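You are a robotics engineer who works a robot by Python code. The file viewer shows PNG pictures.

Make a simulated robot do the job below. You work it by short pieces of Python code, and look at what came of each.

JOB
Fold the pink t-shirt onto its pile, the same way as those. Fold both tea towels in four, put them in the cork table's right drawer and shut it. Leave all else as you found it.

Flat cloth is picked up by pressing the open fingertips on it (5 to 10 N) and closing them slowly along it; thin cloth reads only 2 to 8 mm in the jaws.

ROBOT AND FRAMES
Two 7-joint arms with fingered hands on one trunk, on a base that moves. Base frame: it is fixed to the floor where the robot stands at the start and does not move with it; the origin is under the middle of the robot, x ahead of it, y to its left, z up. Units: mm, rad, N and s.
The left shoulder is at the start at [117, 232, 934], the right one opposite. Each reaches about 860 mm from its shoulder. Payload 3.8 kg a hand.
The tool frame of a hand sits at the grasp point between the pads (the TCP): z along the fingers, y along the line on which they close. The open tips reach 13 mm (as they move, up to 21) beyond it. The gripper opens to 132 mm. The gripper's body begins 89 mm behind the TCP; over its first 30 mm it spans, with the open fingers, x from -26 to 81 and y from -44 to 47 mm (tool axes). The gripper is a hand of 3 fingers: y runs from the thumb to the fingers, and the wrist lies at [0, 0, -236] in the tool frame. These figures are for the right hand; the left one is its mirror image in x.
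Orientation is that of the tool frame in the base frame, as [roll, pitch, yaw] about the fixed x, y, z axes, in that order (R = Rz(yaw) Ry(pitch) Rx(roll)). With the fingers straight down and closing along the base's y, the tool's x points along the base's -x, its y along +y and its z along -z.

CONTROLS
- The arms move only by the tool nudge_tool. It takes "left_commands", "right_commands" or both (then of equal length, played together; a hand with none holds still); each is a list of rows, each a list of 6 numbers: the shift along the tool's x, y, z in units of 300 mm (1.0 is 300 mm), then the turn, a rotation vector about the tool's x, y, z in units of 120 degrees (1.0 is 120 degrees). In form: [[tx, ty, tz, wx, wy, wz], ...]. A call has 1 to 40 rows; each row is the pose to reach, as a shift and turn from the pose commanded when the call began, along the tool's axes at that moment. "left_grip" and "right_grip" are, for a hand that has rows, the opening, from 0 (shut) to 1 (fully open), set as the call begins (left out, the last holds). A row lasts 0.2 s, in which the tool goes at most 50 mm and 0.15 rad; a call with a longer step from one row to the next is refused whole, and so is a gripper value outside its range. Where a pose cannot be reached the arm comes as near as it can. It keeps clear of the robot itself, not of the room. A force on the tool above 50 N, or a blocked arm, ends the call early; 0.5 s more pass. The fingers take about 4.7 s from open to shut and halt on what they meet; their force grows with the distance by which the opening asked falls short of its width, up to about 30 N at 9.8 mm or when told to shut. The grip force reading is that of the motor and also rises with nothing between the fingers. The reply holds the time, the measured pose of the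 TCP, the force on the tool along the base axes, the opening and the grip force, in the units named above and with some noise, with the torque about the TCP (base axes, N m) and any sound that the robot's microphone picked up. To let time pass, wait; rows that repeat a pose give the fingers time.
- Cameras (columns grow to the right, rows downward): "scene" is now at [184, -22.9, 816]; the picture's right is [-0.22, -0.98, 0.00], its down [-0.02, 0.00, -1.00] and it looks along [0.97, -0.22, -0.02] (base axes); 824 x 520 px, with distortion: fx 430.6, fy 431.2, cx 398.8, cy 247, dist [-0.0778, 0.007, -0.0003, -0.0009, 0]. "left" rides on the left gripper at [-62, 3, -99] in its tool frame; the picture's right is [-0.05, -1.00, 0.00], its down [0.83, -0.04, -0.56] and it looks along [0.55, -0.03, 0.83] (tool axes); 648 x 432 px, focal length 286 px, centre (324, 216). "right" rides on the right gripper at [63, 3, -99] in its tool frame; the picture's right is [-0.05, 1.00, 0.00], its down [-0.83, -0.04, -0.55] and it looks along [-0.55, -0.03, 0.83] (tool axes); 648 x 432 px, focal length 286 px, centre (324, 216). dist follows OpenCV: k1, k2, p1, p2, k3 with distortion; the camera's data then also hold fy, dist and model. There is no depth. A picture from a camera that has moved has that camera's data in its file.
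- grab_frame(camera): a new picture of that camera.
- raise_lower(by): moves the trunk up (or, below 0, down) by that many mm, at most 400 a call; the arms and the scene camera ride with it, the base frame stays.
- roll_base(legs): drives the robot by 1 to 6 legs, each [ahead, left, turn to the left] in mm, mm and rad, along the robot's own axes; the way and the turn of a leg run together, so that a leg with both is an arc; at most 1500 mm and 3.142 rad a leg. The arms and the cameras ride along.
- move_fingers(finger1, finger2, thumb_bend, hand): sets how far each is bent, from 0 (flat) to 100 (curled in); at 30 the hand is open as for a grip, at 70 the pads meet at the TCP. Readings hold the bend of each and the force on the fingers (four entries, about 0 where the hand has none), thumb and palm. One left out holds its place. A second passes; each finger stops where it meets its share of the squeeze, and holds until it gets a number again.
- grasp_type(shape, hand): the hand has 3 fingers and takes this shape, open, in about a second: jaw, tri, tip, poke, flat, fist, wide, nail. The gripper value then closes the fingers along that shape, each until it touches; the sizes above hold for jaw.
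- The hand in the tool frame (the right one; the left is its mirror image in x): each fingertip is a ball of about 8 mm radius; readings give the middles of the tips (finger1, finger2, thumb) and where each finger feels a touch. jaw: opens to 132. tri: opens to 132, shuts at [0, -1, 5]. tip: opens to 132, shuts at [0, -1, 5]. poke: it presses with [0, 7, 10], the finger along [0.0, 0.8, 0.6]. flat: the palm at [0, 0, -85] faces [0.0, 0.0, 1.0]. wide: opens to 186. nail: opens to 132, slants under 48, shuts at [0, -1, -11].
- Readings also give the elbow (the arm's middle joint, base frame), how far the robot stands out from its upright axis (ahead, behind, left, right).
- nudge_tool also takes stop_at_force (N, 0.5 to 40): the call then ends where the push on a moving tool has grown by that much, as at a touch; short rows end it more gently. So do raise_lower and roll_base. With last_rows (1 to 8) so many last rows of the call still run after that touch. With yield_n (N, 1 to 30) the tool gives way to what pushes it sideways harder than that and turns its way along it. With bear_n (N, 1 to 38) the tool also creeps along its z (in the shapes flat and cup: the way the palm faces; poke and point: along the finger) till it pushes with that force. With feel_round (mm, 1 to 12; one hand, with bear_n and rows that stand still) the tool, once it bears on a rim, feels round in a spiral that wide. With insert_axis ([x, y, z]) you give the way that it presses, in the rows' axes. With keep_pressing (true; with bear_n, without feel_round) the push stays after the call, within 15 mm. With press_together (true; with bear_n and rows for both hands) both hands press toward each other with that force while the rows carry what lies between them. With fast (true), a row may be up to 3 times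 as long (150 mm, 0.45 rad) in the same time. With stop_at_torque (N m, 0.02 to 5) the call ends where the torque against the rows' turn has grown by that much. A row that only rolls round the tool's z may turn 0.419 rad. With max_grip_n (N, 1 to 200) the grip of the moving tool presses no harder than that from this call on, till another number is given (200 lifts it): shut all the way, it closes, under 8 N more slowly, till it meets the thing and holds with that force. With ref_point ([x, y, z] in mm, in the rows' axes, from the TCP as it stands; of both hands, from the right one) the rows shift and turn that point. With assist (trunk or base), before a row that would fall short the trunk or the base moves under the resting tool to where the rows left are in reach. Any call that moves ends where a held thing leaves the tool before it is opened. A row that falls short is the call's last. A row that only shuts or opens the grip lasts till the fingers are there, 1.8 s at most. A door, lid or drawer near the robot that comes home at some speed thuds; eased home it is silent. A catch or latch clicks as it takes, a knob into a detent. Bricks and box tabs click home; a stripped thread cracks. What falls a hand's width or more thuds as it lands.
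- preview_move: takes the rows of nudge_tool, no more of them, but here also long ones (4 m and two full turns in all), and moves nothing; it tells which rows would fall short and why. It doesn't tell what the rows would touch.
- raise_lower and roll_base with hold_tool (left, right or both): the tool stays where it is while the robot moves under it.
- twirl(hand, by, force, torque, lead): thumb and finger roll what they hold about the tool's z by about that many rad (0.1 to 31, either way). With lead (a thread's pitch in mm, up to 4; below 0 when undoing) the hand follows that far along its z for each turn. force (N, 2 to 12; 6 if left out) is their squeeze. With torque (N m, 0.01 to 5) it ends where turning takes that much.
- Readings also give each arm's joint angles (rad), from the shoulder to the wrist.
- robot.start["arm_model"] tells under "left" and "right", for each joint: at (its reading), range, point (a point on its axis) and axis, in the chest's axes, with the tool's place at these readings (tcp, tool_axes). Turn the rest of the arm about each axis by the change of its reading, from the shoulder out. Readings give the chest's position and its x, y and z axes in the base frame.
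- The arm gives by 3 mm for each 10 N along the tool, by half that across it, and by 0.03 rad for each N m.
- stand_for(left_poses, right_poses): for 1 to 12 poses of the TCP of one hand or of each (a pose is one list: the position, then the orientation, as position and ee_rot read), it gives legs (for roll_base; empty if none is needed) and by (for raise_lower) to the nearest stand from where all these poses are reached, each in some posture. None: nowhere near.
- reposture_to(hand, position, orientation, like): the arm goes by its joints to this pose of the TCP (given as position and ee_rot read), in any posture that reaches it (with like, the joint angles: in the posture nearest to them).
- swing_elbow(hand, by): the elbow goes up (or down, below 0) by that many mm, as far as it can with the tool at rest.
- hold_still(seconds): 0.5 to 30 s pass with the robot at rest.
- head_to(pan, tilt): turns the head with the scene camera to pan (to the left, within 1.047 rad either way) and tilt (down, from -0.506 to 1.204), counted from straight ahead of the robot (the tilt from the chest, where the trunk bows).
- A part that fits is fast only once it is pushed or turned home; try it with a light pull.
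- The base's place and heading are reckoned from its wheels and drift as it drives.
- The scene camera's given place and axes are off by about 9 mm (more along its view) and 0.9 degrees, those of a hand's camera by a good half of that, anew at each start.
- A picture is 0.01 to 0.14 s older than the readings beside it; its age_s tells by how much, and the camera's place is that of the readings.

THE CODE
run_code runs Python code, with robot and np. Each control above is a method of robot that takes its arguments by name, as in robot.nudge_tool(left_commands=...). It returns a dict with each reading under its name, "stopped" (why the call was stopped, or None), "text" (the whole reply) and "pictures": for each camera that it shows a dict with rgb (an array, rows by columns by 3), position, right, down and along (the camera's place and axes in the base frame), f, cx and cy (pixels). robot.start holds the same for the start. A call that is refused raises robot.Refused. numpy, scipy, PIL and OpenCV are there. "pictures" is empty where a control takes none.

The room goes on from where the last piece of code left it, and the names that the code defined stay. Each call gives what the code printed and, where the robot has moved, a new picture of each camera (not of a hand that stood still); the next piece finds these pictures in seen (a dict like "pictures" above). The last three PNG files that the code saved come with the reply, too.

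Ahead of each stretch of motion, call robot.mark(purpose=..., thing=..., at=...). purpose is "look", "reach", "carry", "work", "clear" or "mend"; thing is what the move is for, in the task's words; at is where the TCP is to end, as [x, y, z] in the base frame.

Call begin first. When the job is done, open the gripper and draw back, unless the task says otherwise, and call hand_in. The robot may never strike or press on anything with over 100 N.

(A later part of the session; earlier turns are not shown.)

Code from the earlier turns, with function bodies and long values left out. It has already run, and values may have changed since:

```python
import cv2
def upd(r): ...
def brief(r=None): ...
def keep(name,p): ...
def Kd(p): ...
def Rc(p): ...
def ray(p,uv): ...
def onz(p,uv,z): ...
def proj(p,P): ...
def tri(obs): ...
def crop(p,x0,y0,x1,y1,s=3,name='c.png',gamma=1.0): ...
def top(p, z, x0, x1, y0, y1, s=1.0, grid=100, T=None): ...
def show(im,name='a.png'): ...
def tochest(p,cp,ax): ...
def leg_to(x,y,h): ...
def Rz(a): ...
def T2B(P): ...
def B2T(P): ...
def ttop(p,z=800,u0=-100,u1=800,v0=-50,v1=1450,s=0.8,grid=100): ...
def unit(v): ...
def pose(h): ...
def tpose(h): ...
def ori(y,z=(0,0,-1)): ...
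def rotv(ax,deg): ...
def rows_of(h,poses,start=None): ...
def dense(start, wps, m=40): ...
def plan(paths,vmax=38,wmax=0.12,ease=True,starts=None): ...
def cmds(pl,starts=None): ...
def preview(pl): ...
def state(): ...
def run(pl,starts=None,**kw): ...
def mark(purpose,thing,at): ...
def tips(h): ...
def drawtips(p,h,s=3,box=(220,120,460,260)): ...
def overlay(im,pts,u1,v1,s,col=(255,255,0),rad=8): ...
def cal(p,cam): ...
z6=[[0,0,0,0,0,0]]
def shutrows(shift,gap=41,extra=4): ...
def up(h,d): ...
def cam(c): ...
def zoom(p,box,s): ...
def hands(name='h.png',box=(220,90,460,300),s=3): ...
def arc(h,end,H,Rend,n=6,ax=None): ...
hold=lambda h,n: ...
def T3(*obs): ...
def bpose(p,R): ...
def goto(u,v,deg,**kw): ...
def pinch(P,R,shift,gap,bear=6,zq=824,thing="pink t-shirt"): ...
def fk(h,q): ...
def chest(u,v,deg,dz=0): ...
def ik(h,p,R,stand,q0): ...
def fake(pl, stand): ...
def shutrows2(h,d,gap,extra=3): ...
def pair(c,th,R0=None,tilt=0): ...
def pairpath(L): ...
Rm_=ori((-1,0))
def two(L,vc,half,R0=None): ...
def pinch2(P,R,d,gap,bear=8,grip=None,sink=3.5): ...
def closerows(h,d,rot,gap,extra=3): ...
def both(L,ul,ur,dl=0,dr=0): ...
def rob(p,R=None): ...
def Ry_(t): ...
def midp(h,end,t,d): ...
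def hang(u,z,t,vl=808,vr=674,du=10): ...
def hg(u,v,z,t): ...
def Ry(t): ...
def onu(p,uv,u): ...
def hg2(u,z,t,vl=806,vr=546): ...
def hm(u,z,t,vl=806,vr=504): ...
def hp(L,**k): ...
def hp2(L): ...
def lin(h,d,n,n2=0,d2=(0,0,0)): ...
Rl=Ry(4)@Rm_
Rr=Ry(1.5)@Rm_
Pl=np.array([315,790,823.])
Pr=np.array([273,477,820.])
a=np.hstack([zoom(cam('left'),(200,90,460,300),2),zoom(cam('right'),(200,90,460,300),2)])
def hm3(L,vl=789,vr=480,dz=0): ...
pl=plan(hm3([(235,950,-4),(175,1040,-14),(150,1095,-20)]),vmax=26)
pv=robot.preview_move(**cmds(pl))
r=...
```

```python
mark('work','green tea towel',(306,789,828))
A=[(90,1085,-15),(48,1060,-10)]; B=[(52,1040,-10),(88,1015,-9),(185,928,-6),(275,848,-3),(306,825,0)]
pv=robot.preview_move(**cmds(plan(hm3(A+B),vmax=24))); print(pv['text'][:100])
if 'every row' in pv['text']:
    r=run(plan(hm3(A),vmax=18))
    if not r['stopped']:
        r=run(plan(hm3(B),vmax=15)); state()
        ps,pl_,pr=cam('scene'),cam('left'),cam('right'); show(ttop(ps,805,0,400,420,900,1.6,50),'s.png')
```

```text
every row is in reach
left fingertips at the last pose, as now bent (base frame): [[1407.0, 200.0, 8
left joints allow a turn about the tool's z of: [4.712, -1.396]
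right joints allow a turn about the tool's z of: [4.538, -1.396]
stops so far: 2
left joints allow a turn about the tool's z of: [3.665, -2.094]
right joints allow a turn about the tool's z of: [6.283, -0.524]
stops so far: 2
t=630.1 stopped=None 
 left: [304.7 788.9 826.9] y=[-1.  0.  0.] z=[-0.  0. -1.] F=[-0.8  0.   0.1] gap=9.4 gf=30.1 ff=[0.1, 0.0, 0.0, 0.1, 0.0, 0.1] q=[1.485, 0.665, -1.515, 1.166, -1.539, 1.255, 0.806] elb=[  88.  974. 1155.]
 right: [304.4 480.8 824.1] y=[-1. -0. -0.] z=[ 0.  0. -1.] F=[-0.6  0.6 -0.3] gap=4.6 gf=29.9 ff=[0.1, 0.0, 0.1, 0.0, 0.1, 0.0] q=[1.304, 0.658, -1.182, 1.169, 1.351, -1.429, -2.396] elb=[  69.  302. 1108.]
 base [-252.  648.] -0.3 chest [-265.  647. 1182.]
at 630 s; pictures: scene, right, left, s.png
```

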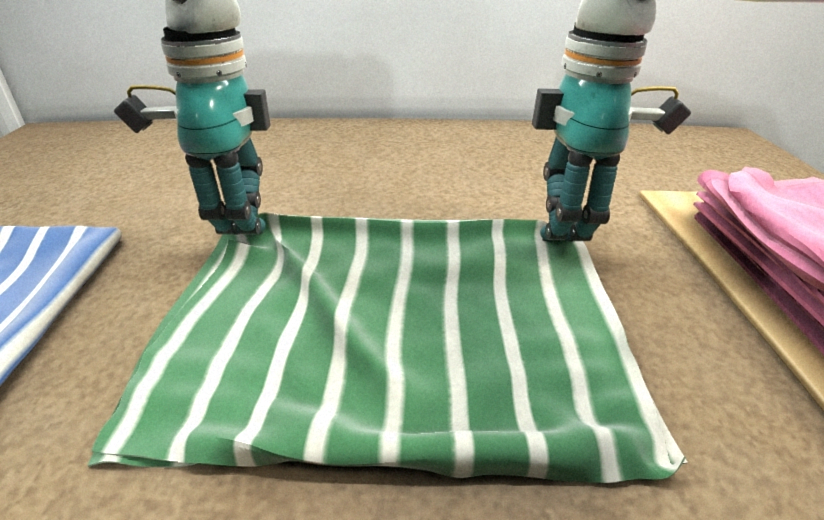

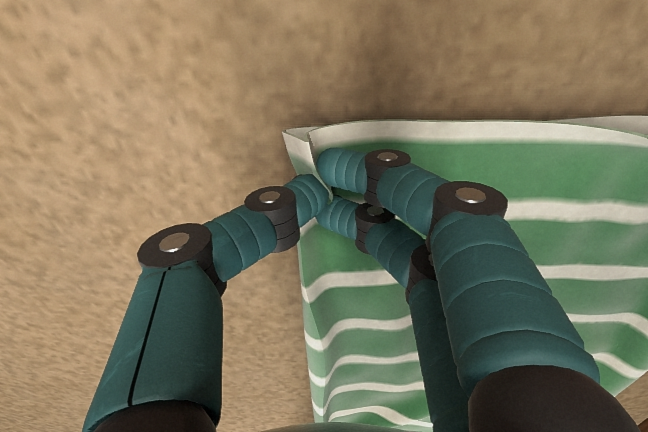

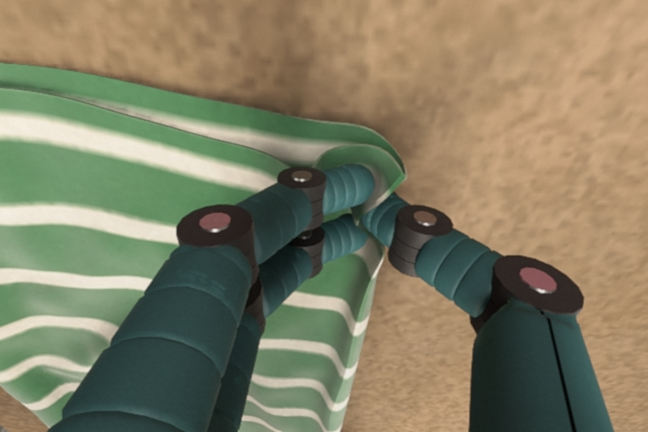

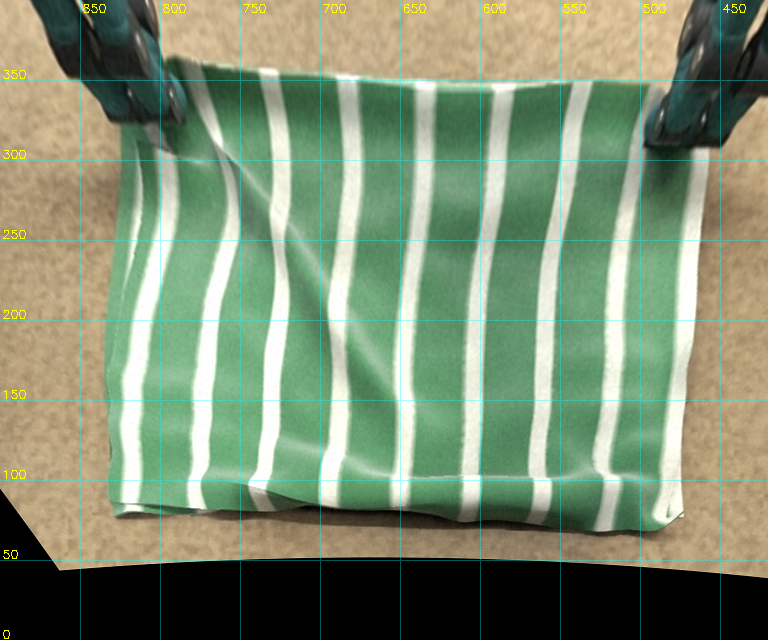

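```python
crop(ps,70,390,400,500,4,'c.png',0.6); crop(ps,390,390,720,500,4,'d.png',0.6)
```

```text
at 630 s; pictures: c.png, d.png
```

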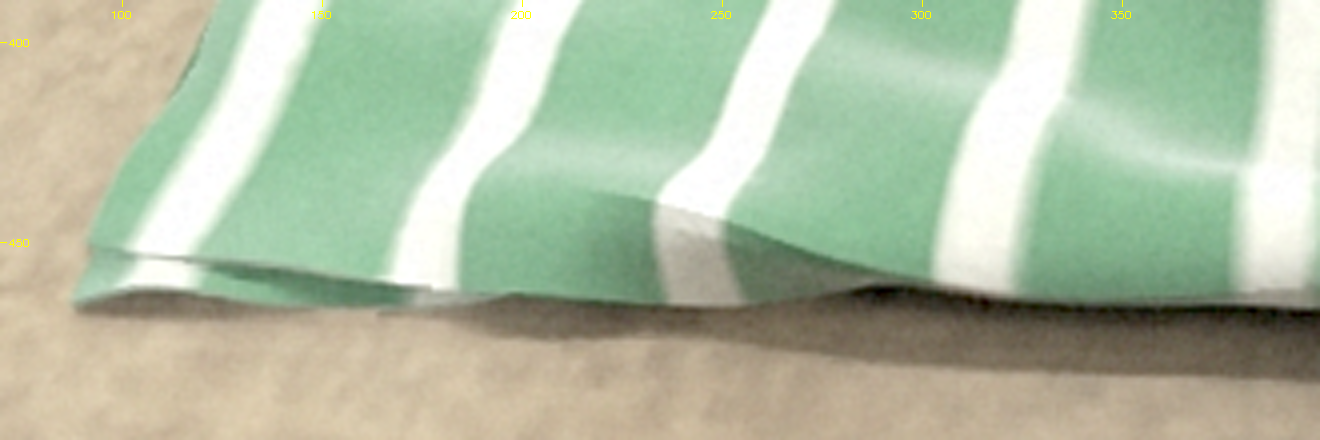

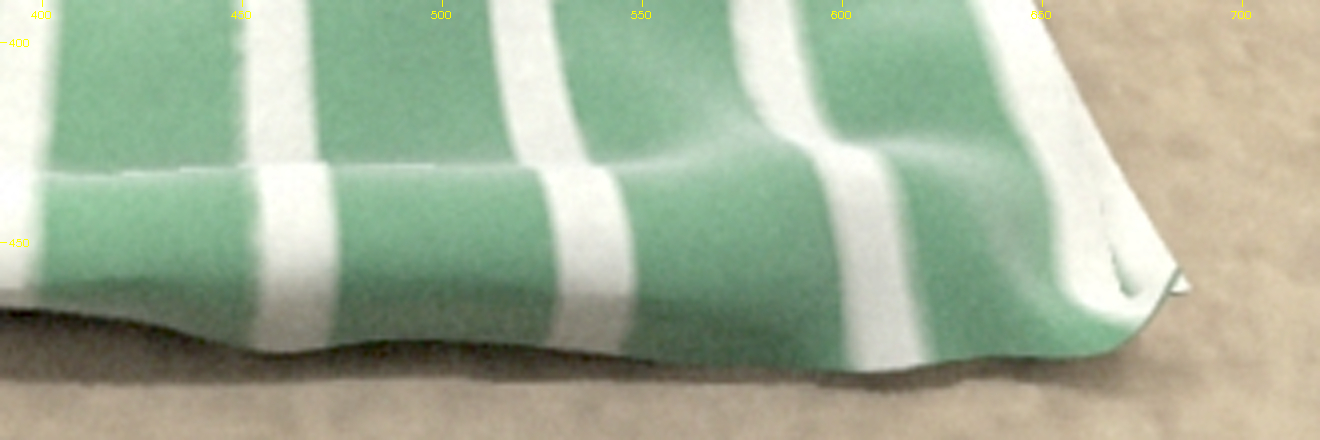

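```python
r=run(plan(hm3([(328,828,-2),(350,825,-3)]),vmax=9)); state()
ps,pl_,pr=cam('scene'),cam('left'),cam('right'); crop(ps,90,330,700,470,2.2,'c.png',0.6)
```

```text
left joints allow a turn about the tool's z of: [3.665, -2.269]
right joints allow a turn about the tool's z of: [5.585, -0.349]
stops so far: 2
t=632.2 stopped=None 
 left: [350.9 788.9 826.8] y=[-1.    0.   -0.05] z=[ 0.05 -0.   -1.  ] F=[-1.1 -0.3  0. ] gap=9.4 gf=30.1 ff=[0.0, 0.0, 0.0, 0.0, 0.1, 0.0] q=[1.494, 0.557, -1.496, 0.909, -1.534, 1.241, 0.663] elb=[  94.  940. 1146.]
 right: [351.1 480.3 824.8] y=[-1.    0.   -0.04] z=[ 0.04  0.   -1.  ] F=[-0.5  1.1 -0.4] gap=4.6 gf=30.3 ff=[0.1, 0.0, 0.0, 0.1, 0.0, 0.0] q=[1.356, 0.546, -1.171, 0.894, 1.34, -1.386, -2.543] elb=[  80.  340. 1111.]
 base [-252.  648.] -0.3 chest [-265.  647. 1182.]
at 632 s; pictures: scene, right, left, c.png
```

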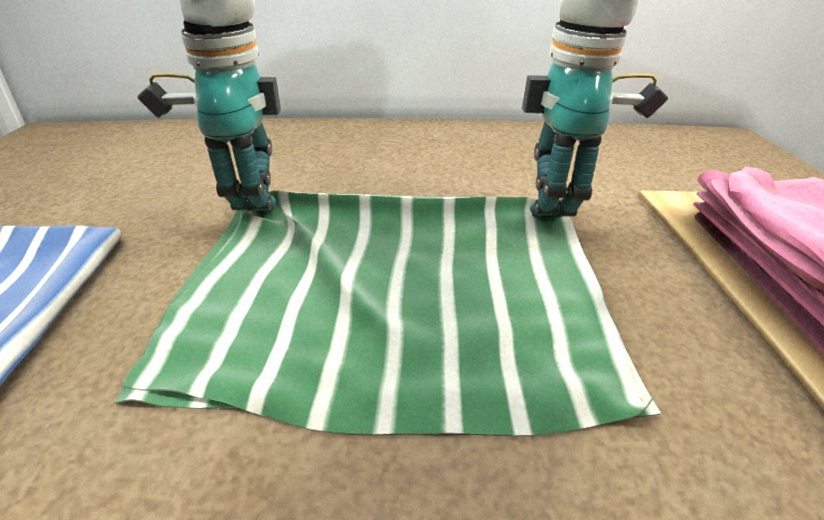

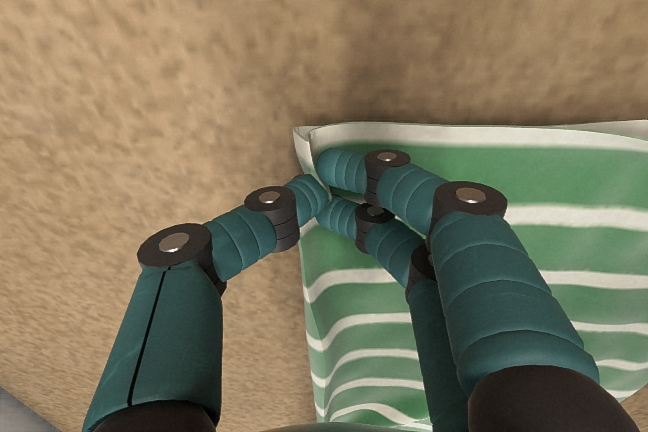

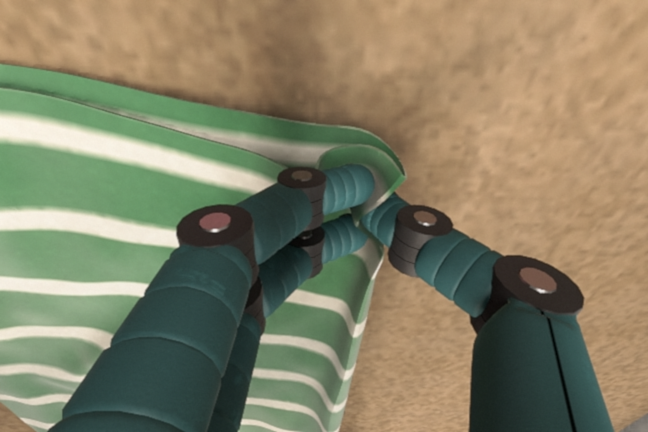

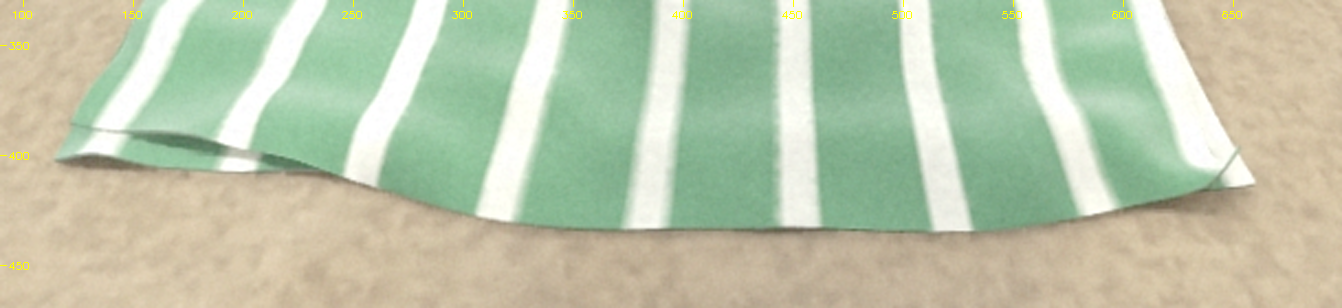

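```python
mark('clear','green tea towel',(330,760,885))
W={'left':[up('left',(12,0,3)),up('left',(20,0,30)),(np.array([300,770,890.]),Rz(-.3)@Rm_)],'right':[up('right',(8,0,3)),up('right',(14,0,30)),(np.array([345,470,890.]),Rz(-.3)@Rm_)]}
pl=plan({h:v[:1] for h,v in W.items()},vmax=2.5); 
pl2=plan({h:v[1:] for h,v in W.items()},vmax=22,starts={h:v[0] for h,v in W.items()})
pl={h:hold(h,2)+pl[h]+pl2[h] for h in W}
r=run(pl,left_grip=0.33,right_grip=0.33); state()
ps=cam('scene'); show(ttop(ps,805,0,450,420,900,1.6,50),'s.png')
```

```text
left joints allow a turn about the tool's z of: [3.491, -2.443]
right joints allow a turn about the tool's z of: [5.236, -0.698]
stops so far: 2
t=637.1 stopped=None 
 left: [299.7 769.5 889.2] y=[-0.95  0.3  -0.  ] z=[ 0.  0. -1.] F=[-0.8  0.6  0.2] gap=44.2 gf=0.0 ff=[0.0, 0.1, 0.0, 0.0, 0.0, 0.1] q=[1.592, 0.702, -1.499, 1.258, -1.491, 1.339, 0.578] elb=[  91.  973. 1192.]
 right: [344.3 469.6 889.8] y=[-0.96  0.29 -0.01] z=[ 0.   -0.01 -1.  ] F=[-0.2  0.2 -0.4] gap=43.7 gf=0.0 ff=[0.0, 0.0, 0.0, 0.0, 0.0, 0.0] q=[1.431, 0.625, -1.143, 0.979, 1.403, -1.527, -2.232] elb=[  84.  323. 1144.]
 base [-252.  648.] -0.3 chest [-265.  647. 1182.]
at 637 s; pictures: scene, right, left, s.png
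```

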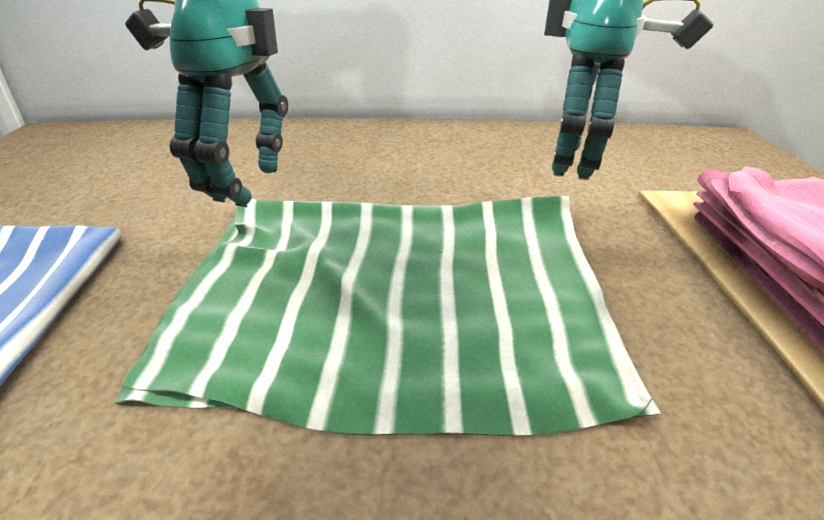

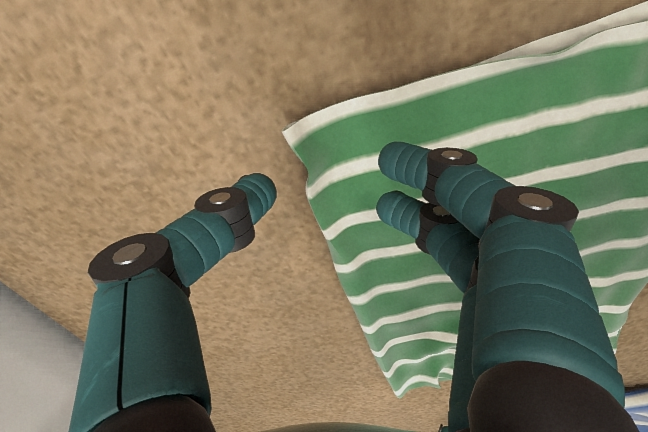

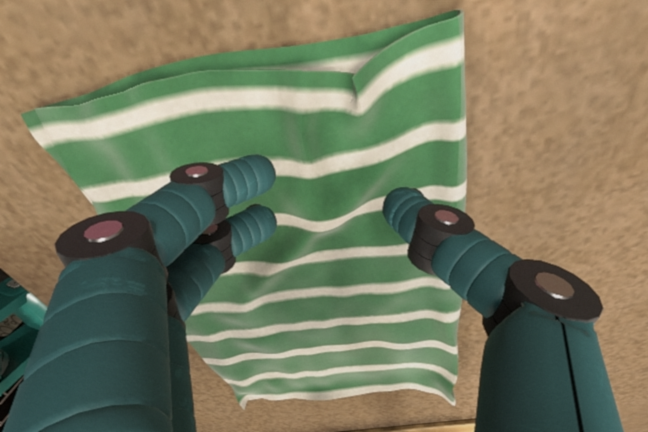

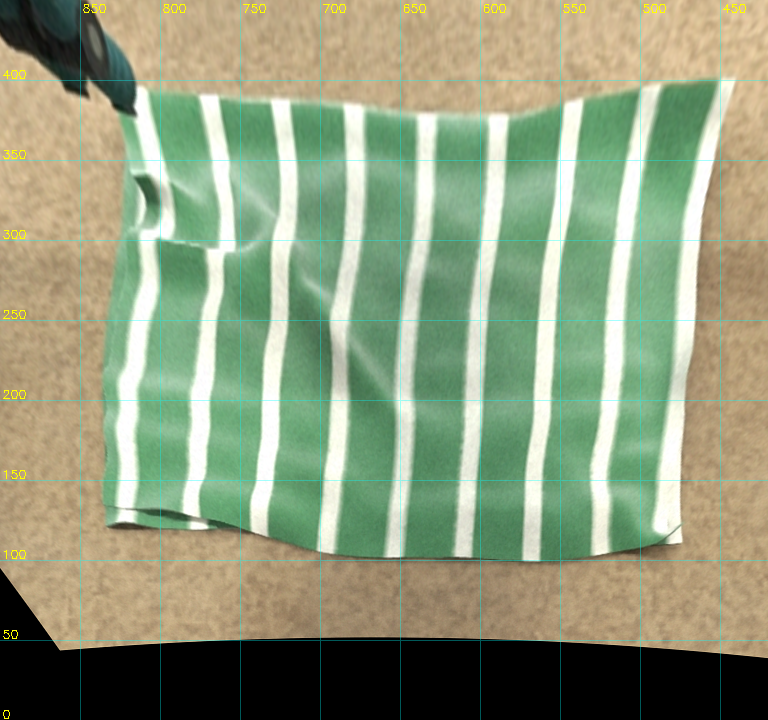

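```python
mark('reach','right drawer',(-130,240,790))
W={'left':[(np.array([220,820,935.]),Rm_),(np.array([110,860,960.]),Rm_)],'right':[(np.array([270,470,945.]),Ry(-15)@Rm_),(np.array([170,462,965.]),Ry(-35)@Rm_)]}
pl=plan(W,vmax=34); pv=robot.preview_move(**cmds(pl)); print(pv['text'][:100])
if 'every row' in pv['text']:
    r=run(pl)
    if not r['stopped']:
        r=goto(-600,430,0); upd(robot.head_to(pan=-0.4,tilt=0.72)); state()
        ps,pl_,pr=cam('scene'),cam('left'),cam('right')
```

```text
every row is in reach
left fingertips at the last pose, as now bent (base frame): [[1216.0, 348.0, 9
left joints allow a turn about the tool's z of: [4.189, -1.745]
right joints allow a turn about the tool's z of: [5.061, -1.571]
stops so far: 2
leg [-3.4772e+02 -2.1922e+02  1.0000e-02]
t=643.7 stopped=None 
 left: [-244.2  643.   960.9] y=[-1.   -0.01  0.  ] z=[-0.  0. -1.] F=[-0.7  0.5  0.1] gap=44.2 gf=0.0 ff=[0.0, 0.0, 0.0, 0.0, 0.0, 0.0] q=[1.63, 1.312, -1.47, 2.21, -1.471, 1.353, 1.236] elb=[-369.  906. 1260.]
 right: [-181.   246.2  965.7] y=[-0.82 -0.   -0.57] z=[ 0.57  0.01 -0.82] F=[-0.2  0.2 -0.6] gap=43.7 gf=0.0 ff=[0.0, 0.1, 0.0, 0.1, 0.1, 0.0] q=[1.229, 1.176, -1.112, 2.443, 0.85, -1.52, -1.604] elb=[-361.  -50. 1168.]
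 base [-602.  430.] 0.1 chest [-618.  428. 1182.]
at 644 s; pictures: scene, right, left
```

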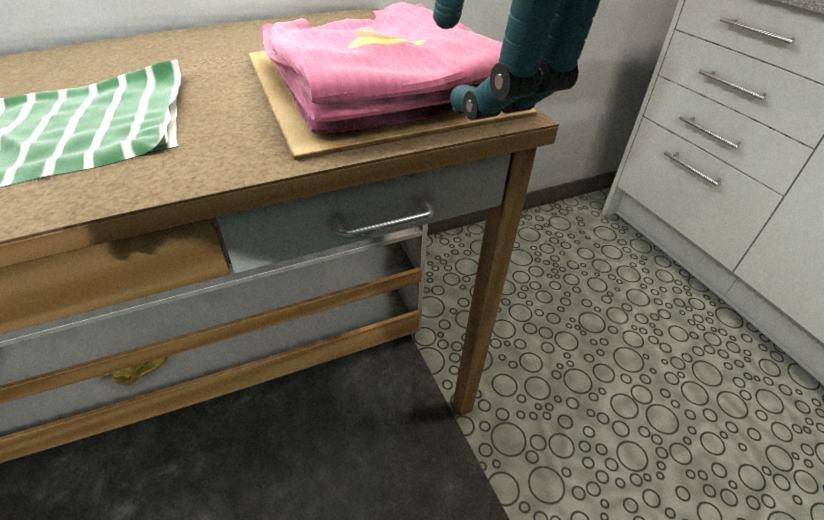

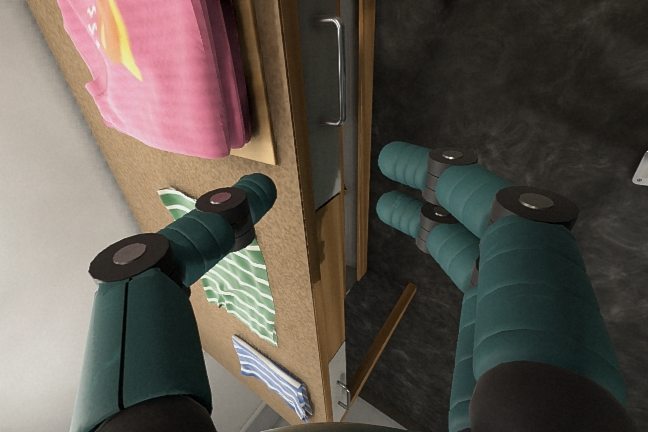

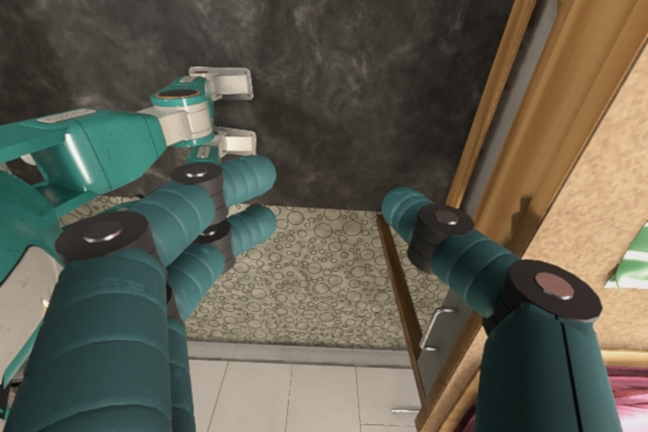

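```python
crop(ps,200,130,560,290,3.5,'c.png',0.6); crop(pr,270,0,380,230,4.5,'d.png',0.6); crop(pl_,400,270,500,420,6,'e.png',0.6)
```

```text
at 644 s; pictures: c.png, d.png, e.png
```

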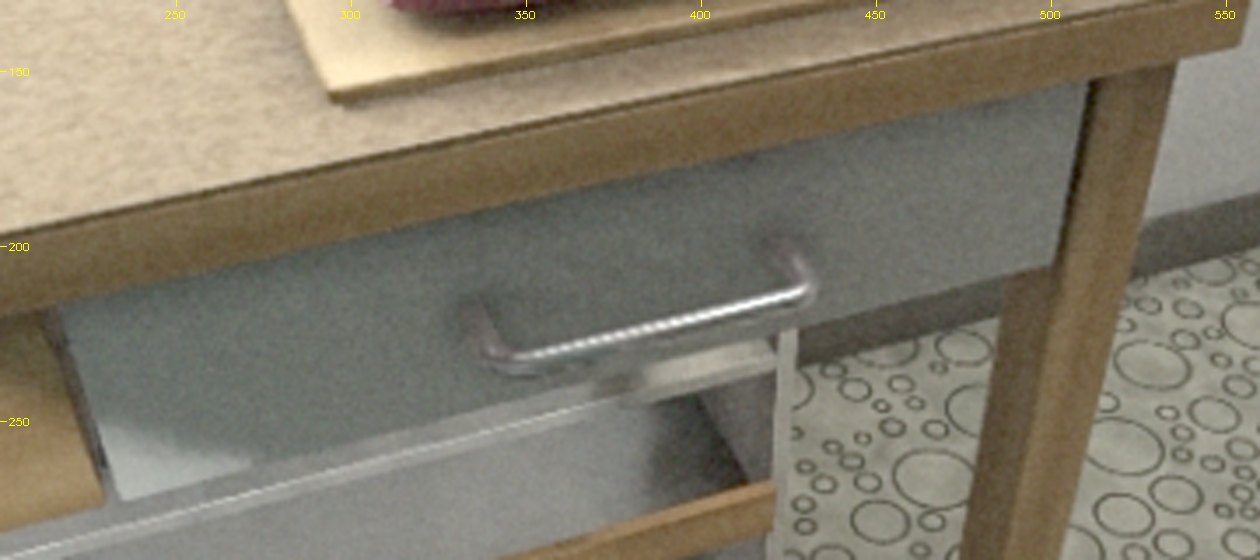

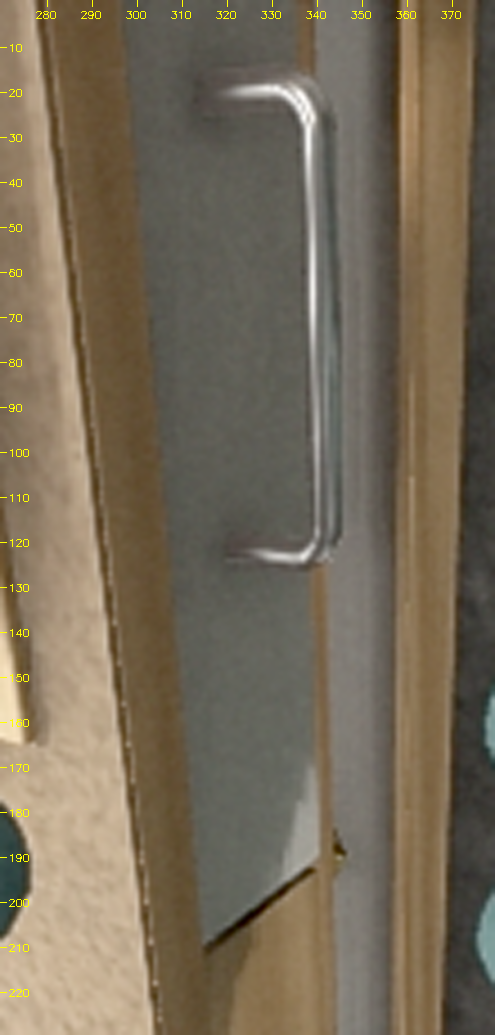

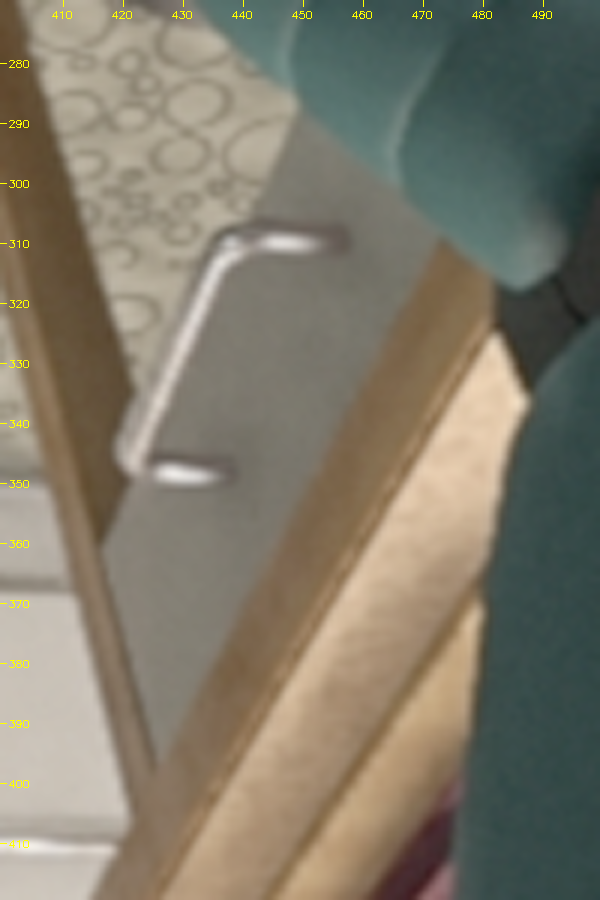

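```python
F_={'L corner':((342,235),(342,123),(436,309)),'R corner':((432,213),(340,19),(420,348)),'L foot':((334,218),(321,121.5),(456,309)),'R foot':((423,199),(316,19.5),(437,347.5)),'front BL':((234.5,272),(340,191),None),'board':((295,156),(277,163),None)}
for n,(s,r_,l) in F_.items():
    print(n,'SR',T3((ps,s),(pr,r_)),*( ['LR',T3((pl_,l),(pr,r_)),'all',T3((ps,s),(pl_,l),(pr,r_))] if l else []))
print('front BR',T3((ps,(501,205)),(pl_,(416,360))))
for uv in [(283,20),(293,110),(302,210)]: print(B2T(onz(pr,uv,802)).round())
```

```text
L corner SR (array([-33.9, 302.2, 723.2]), [2.1, 2.1]) LR (array([-31.9, 300.7, 725.5]), [4.7, 4.7]) all (array([-32. , 301.8, 724.9]), [1.7, 5.1, 4.4])
R corner SR (array([-33.2, 187.5, 721.6]), [1.2, 1.2]) LR (array([-33.3, 186.9, 728.8]), [4.8, 4.8]) all (array([-33.2, 187.5, 726.5]), [3.4, 6.3, 3.6])
L foot SR (array([ -2.4, 302.7, 726.3]), [1.3, 1.3]) LR (array([  3.1, 303.4, 725.3]), [5.0, 5.0]) all (array([  3.1, 302.9, 724.7]), [1.0, 5.4, 4.5])
R foot SR (array([ -2.1, 185.9, 722.7]), [0.1, 0.1]) LR (array([  2.1, 185.9, 725.3]), [5.0, 5.0]) all (array([  2. , 185.1, 723.2]), [2.8, 6.4, 3.7])
front BL SR (array([ -7.2, 429.3, 689.1]), [0.9, 0.9])
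board SR (array([  8.9, 334. , 810.4]), [1.7, 1.7])
front BR (array([  8.4,  51.7, 673.5]), [3.6, 3.6])
[-22. 185. 802.]
[-22. 267. 802.]
[-19. 400. 802.]
at 644 s; pictures: none, as the robot has not moved
```

```python
Rh=Ry(-72)@Rm_; zt=Rh[:,2]; bar=np.array([-33,244,724.])
G=bar+zt*2
mark('reach','right drawer',G)
W={'right':[(np.array([-172,245,850.]),Ry(-52)@Rm_),(np.array([-135,244,775.]),Ry(-68)@Rm_),(G-zt*55,Rh)]}
pl=plan(W,vmax=30)
full={'right':pl['right']+[(G,Rh)]+[(G-[d,0,0],Rh) for d in range(40,361,40)]}
pv=robot.preview_move(**cmds(full)); print(len(pl['right']),pv['text'][:700])
```

```text
12 every row is in reach
right fingertips at the last pose, as now bent (base frame): [[540.0, -75.0, 694.0], [549.0, -53.0, 694.0], [561.0, -71.0, 752.0]]
at 644 s; pictures: scene
```

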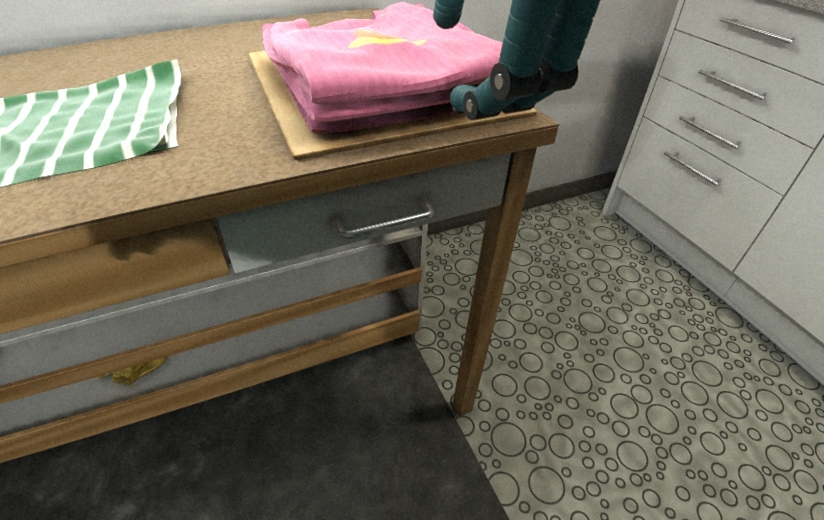

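```python
pr0=pr
r=run(pl,right_grip=0.3); state()
ps,pr=cam('scene'),cam('right')
im=pr['rgb'].copy()
for v in range(190,301,10):
    q=proj(pr,T2B([-33,v,724]))[0]; cv2.circle(im,tuple(int(round(x)) for x in q),2,(255,0,0),-1)
show(cv2.resize(im,None,fx=1.8,fy=1.8),'a.png')
```

```text
right joints allow a turn about the tool's z of: [5.061, -2.618]
stops so far: 2
t=646.6 stopped=None 
 left: [-244.1  642.9  960.9] y=[-1.   -0.01  0.  ] z=[-0.  0. -1.] F=[-0.6  0.6  0.1] gap=44.2 gf=0.1 ff=[0.1, 0.0, 0.1, 0.0, 0.0, 0.0] q=[1.63, 1.312, -1.47, 2.21, -1.471, 1.353, 1.236] elb=[-369.  906. 1260.]
 right: [-83.7 244.  741.2] y=[-0.31 -0.   -0.95] z=[ 0.95 -0.   -0.31] F=[-0.1  0.3 -0.2] gap=38.6 gf=0.0 ff=[0.1, 0.0, 0.1, 0.0, 0.1, 0.1] q=[0.752, 0.749, -1.47, 1.655, -0.648, -1.169, -1.133] elb=[-400.   13.  980.]
 base [-602.  430.] 0.1 chest [-618.  428. 1182.]
at 647 s; pictures: scene, right, a.png
```

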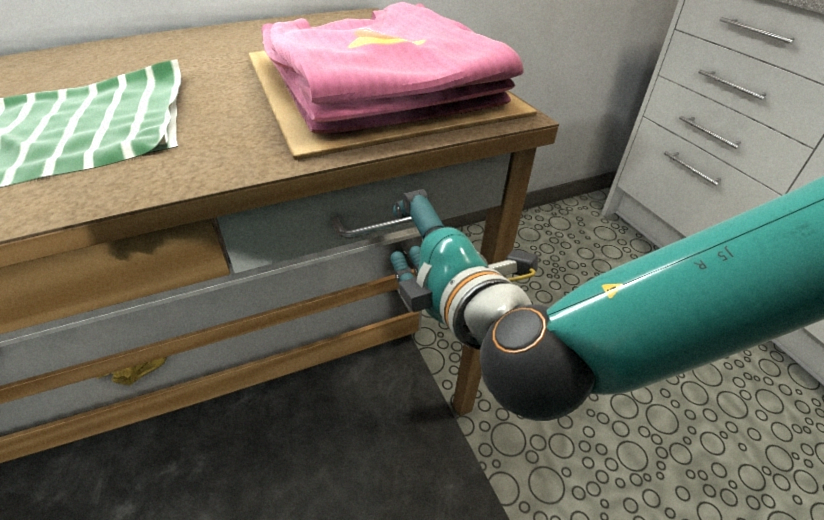

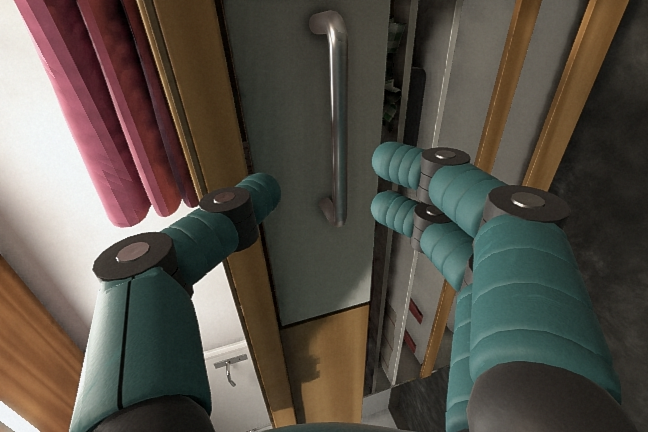

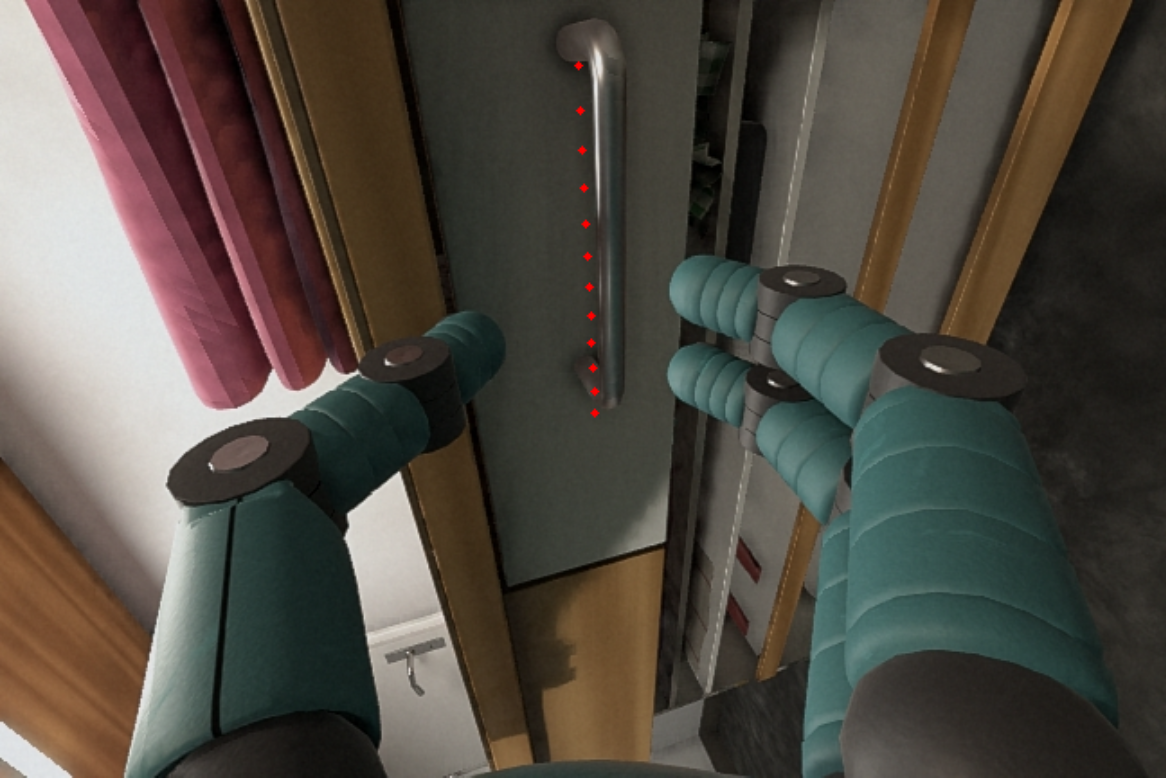

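```python
print(T3((pr0,(340,19)),(pr,(338,17))),T3((pr0,(342,123)),(pr,(340,220))),T3((pr0,(316,19.5)),(pr,(318,23))),T3((pr0,(321,121.5)),(pr,(326,204))),T3((pr0,(340,191)),(pr,(369,303))))
print(T3((ps,(342,235)),(pr,(340,220))),T3((pl_,(436,309)),(pr,(340,220))))
```

```text
(array([-29.8, 185. , 714.3]), [1.8, 1.8]) (array([-28.2, 301.6, 714.2]), [2.9, 2.9]) (array([  4.6, 185.4, 713.5]), [0.4, 0.4]) (array([  5.8, 305.6, 714.1]), [0.8, 0.8]) (array([  3. , 439.4, 672.5]), [0.5, 0.5])
(array([-22.6, 301.2, 714.3]), [1.3, 1.3]) (array([-26.8, 295.7, 719. ]), [4.6, 4.6])
at 647 s; pictures: none, as the robot has not moved
```

```python
bar=np.array([-29,244,715.]); G=bar+zt*1
r=run(plan({'right':[(G-zt*28,Rh),(G,Rh)]},vmax=10),stop_at_force=8); state()
if not r['stopped']:
    r=upd(robot.nudge_tool(right_commands=z6*8,right_grip=0,yield_n=4)); state(); print(r['text'][-600:])
```

```text
right joints allow a turn about the tool's z of: [5.411, -2.618]
stops so far: 2
t=649.8 stopped=None 
 left: [-244.2  643.   960.8] y=[-1.   -0.01  0.  ] z=[-0.  0. -1.] F=[-0.5  0.4  0. ] gap=44.2 gf=0.0 ff=[0.1, 0.0, 0.0, 0.0, 0.0, 0.1] q=[1.63, 1.312, -1.468, 2.21, -1.471, 1.353, 1.236] elb=[-369.  906. 1260.]
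 right: [-27.7 243.7 714.1] y=[-0.31  0.   -0.95] z=[ 0.95  0.   -0.31] F=[-0.3  0.1 -0.6] gap=38.6 gf=0.1 ff=[0.0, 0.0, 0.0, 0.0, 0.0, 0.0] q=[0.813, 0.641, -1.471, 1.363, -0.656, -1.009, -1.028] elb=[-379.   47.  974.]
 base [-602.  430.] 0.1 chest [-618.  428. 1182.]
t=653.0 stopped=None 
 left: [-243.8  642.9  960.7] y=[-1.   -0.01  0.  ] z=[-0.  0. -1.] F=[-0.7  0.5  0. ] gap=44.2 gf=0.0 ff=[0.0, 0.1, 0.1, 0.0, 0.0, 0.0] q=[1.63, 1.312, -1.468, 2.21, -1.471, 1.353, 1.236] elb=[-369.  906. 1260.]
 right: [-16.8 243.5 714.1] y=[-0.31  0.   -0.95] z=[ 0.95  0.   -0.31] F=[ 5.1 -0.3 -0.4] gap=0.7 gf=30.3 ff=[0.1, 0.0, 0.0, 0.0, 0.1, 0.1] q=[0.827, 0.627, -1.466, 1.325, -0.653, -0.983, -1.021] elb=[-375.   52.  975.]
 base [-602.  430.] 0.1 chest [-617.  428. 1182.]
ht_finger forces: [0.1, 0.0, 0.0, 0.0, 0.1, 0.1]
right_fingertips: [[12.2, 3.6, 2.4], [-11.8, 1.5, 3.4], [-0.3, -0.6, 0.3]]
right_joint angles: [0.827, 0.627, -1.466, 1.325, -0.653, -0.983, -1.021]
right_elbow: [493.9, -251.0, 975.1]
right joints allow a turn about the tool's z of: [5.411, -2.618]
trunk travel left (down, up): [-479.0, 2.0]
robot x, y, heading: [419.5, 183.8, -0.369]
stands out: [600.0, 280.0, 550.0, 450.0]
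chest position: [404.2, 187.3, 1181.6]
chest axes: [[0.9233, -0.36, -0.1336], [0.3633, 0.9317, 0.0], [0.1245, -0.0486, 0.991]]
head pan, tilt: [-0.4, 0.721]
stops so far: 2
at 653 s; pictures: scene, right
```

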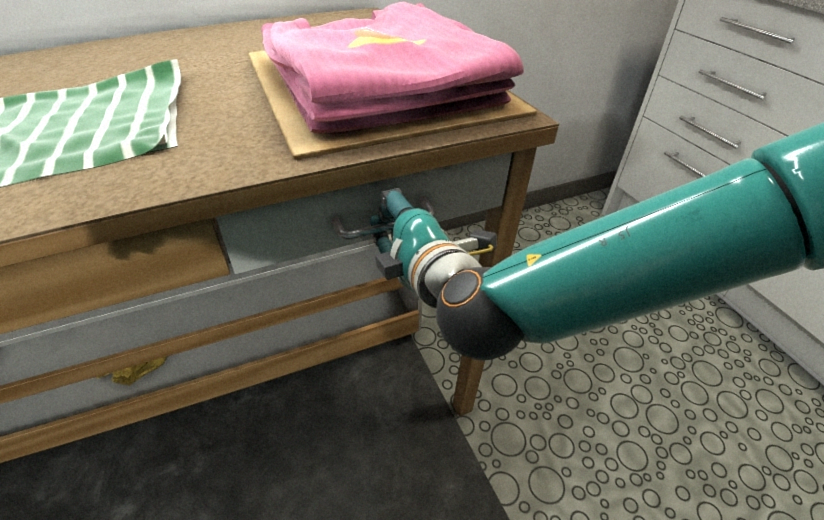

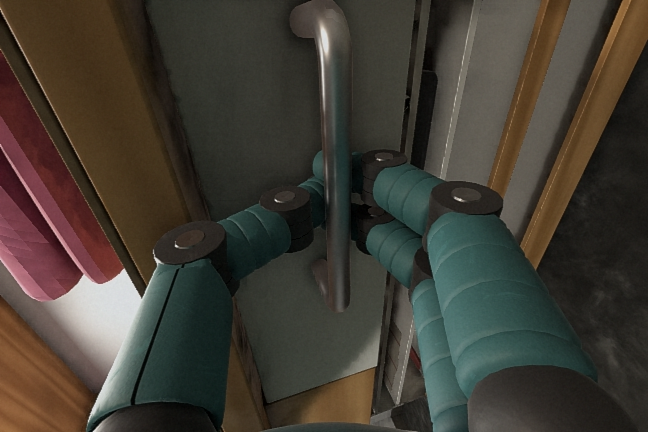

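```python
mark('work','right drawer',(-330,244,714))
p0,R0=tpose('right')
r=run(plan({'right':[(p0+[-190,0,0],R0)]},vmax=14),yield_n=6); state()
ps=cam('scene'); crop(ps,150,100,650,420,2.2,'c.png',0.7)
```

```text
right joints allow a turn about the tool's z of: [5.236, -2.618]
stops so far: 2
t=656.8 stopped=None 
 left: [-243.4  643.1  960.3] y=[-1.   -0.01  0.01] z=[-0.01  0.   -1.  ] F=[-0.8  0.3 -0.2] gap=44.2 gf=0.1 ff=[0.0, 0.1, 0.1, 0.0, 0.0, 0.0] q=[1.63, 1.312, -1.47, 2.21, -1.471, 1.353, 1.236] elb=[-369.  906. 1260.]
 right: [-200.8  241.9  715.9] y=[-0.3   0.01 -0.95] z=[ 0.95 -0.   -0.3 ] F=[13.8 -2.1  0.4] gap=0.0 gf=29.6 ff=[11.7, 0.0, 0.1, 0.0, 24.4, 0.0] q=[0.538, 0.77, -1.539, 1.815, -0.878, -1.354, -1.115] elb=[-463.   -5.  951.]
 base [-602.  430.] 0.1 chest [-617.  428. 1182.]
at 657 s; pictures: scene, right, c.png
```

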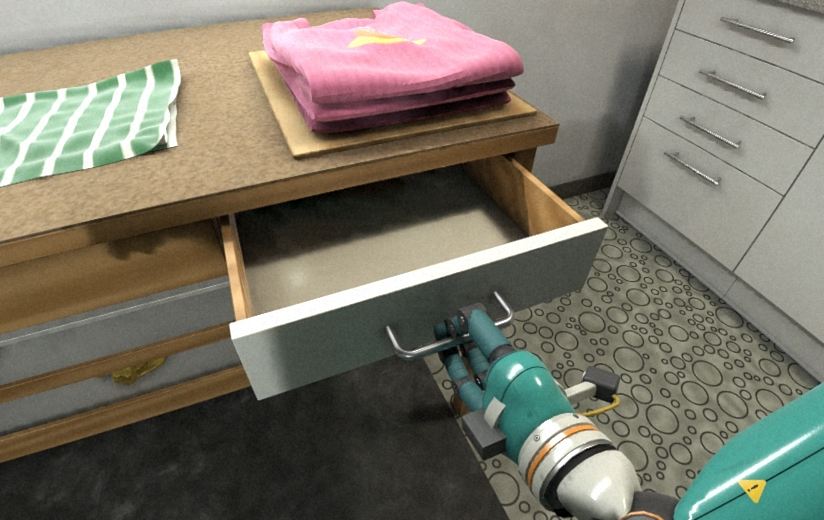

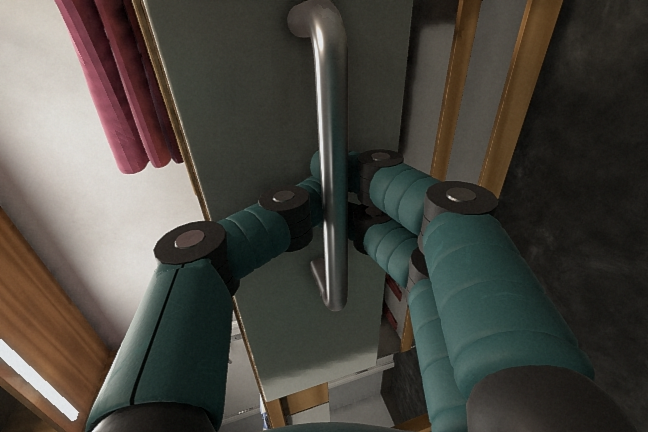

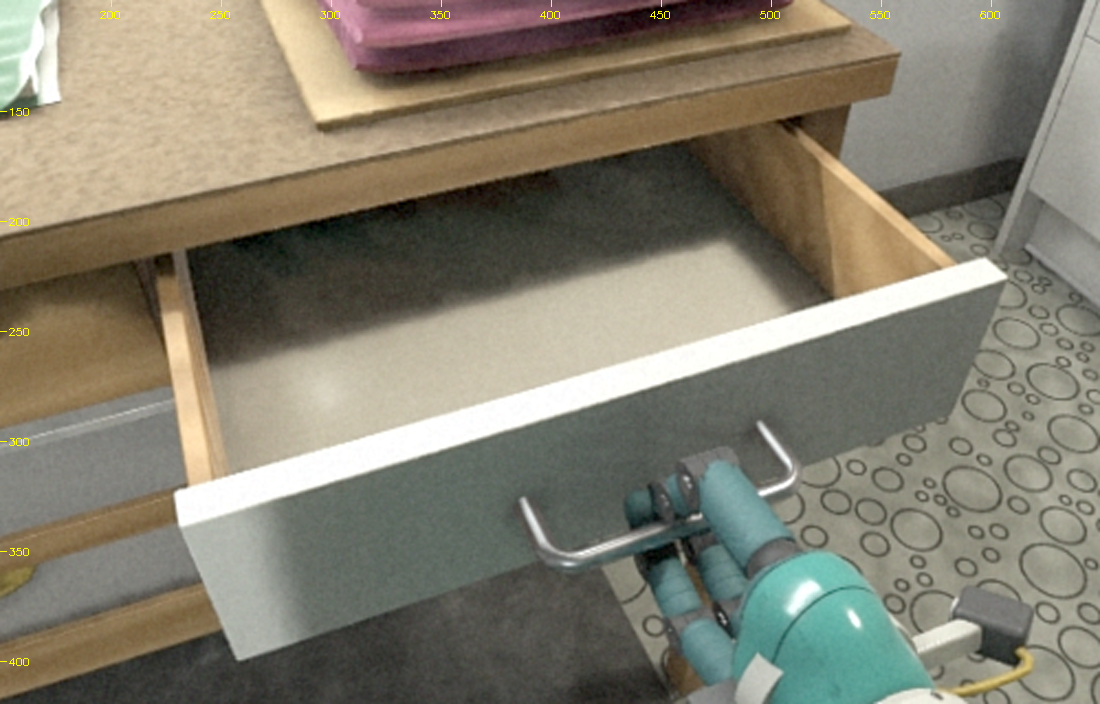

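```python
p0,R0=tpose('right')
r=run(plan({'right':[(p0+[-175,0,0],R0)]},vmax=10),yield_n=6,stop_at_force=10); state()
ps=cam('scene')
```

```text
right joints allow a turn about the tool's z of: [4.189, -2.094]
stops so far: 2
t=664.2 stopped=None 
 left: [-243.3  643.1  960.6] y=[-1.   -0.01  0.  ] z=[-0.  0. -1.] F=[-0.6  0.5  0.1] gap=44.2 gf=0.0 ff=[0.0, 0.0, 0.0, 0.0, 0.0, 0.0] q=[1.63, 1.312, -1.468, 2.21, -1.471, 1.353, 1.236] elb=[-369.  906. 1260.]
 right: [-374.6  240.3  716.6] y=[-0.3   0.   -0.95] z=[ 0.95  0.   -0.3 ] F=[16.4 -3.3  2.7] gap=0.0 gf=30.1 ff=[0.1, 0.0, 0.0, 0.0, 27.1, 0.0] q=[0.234, 0.784, -1.693, 1.958, -1.229, -1.587, -1.143] elb=[-561.  -19.  930.]
 base [-602.  430.] 0.1 chest [-617.  428. 1182.]
at 664 s; pictures: scene, right
```

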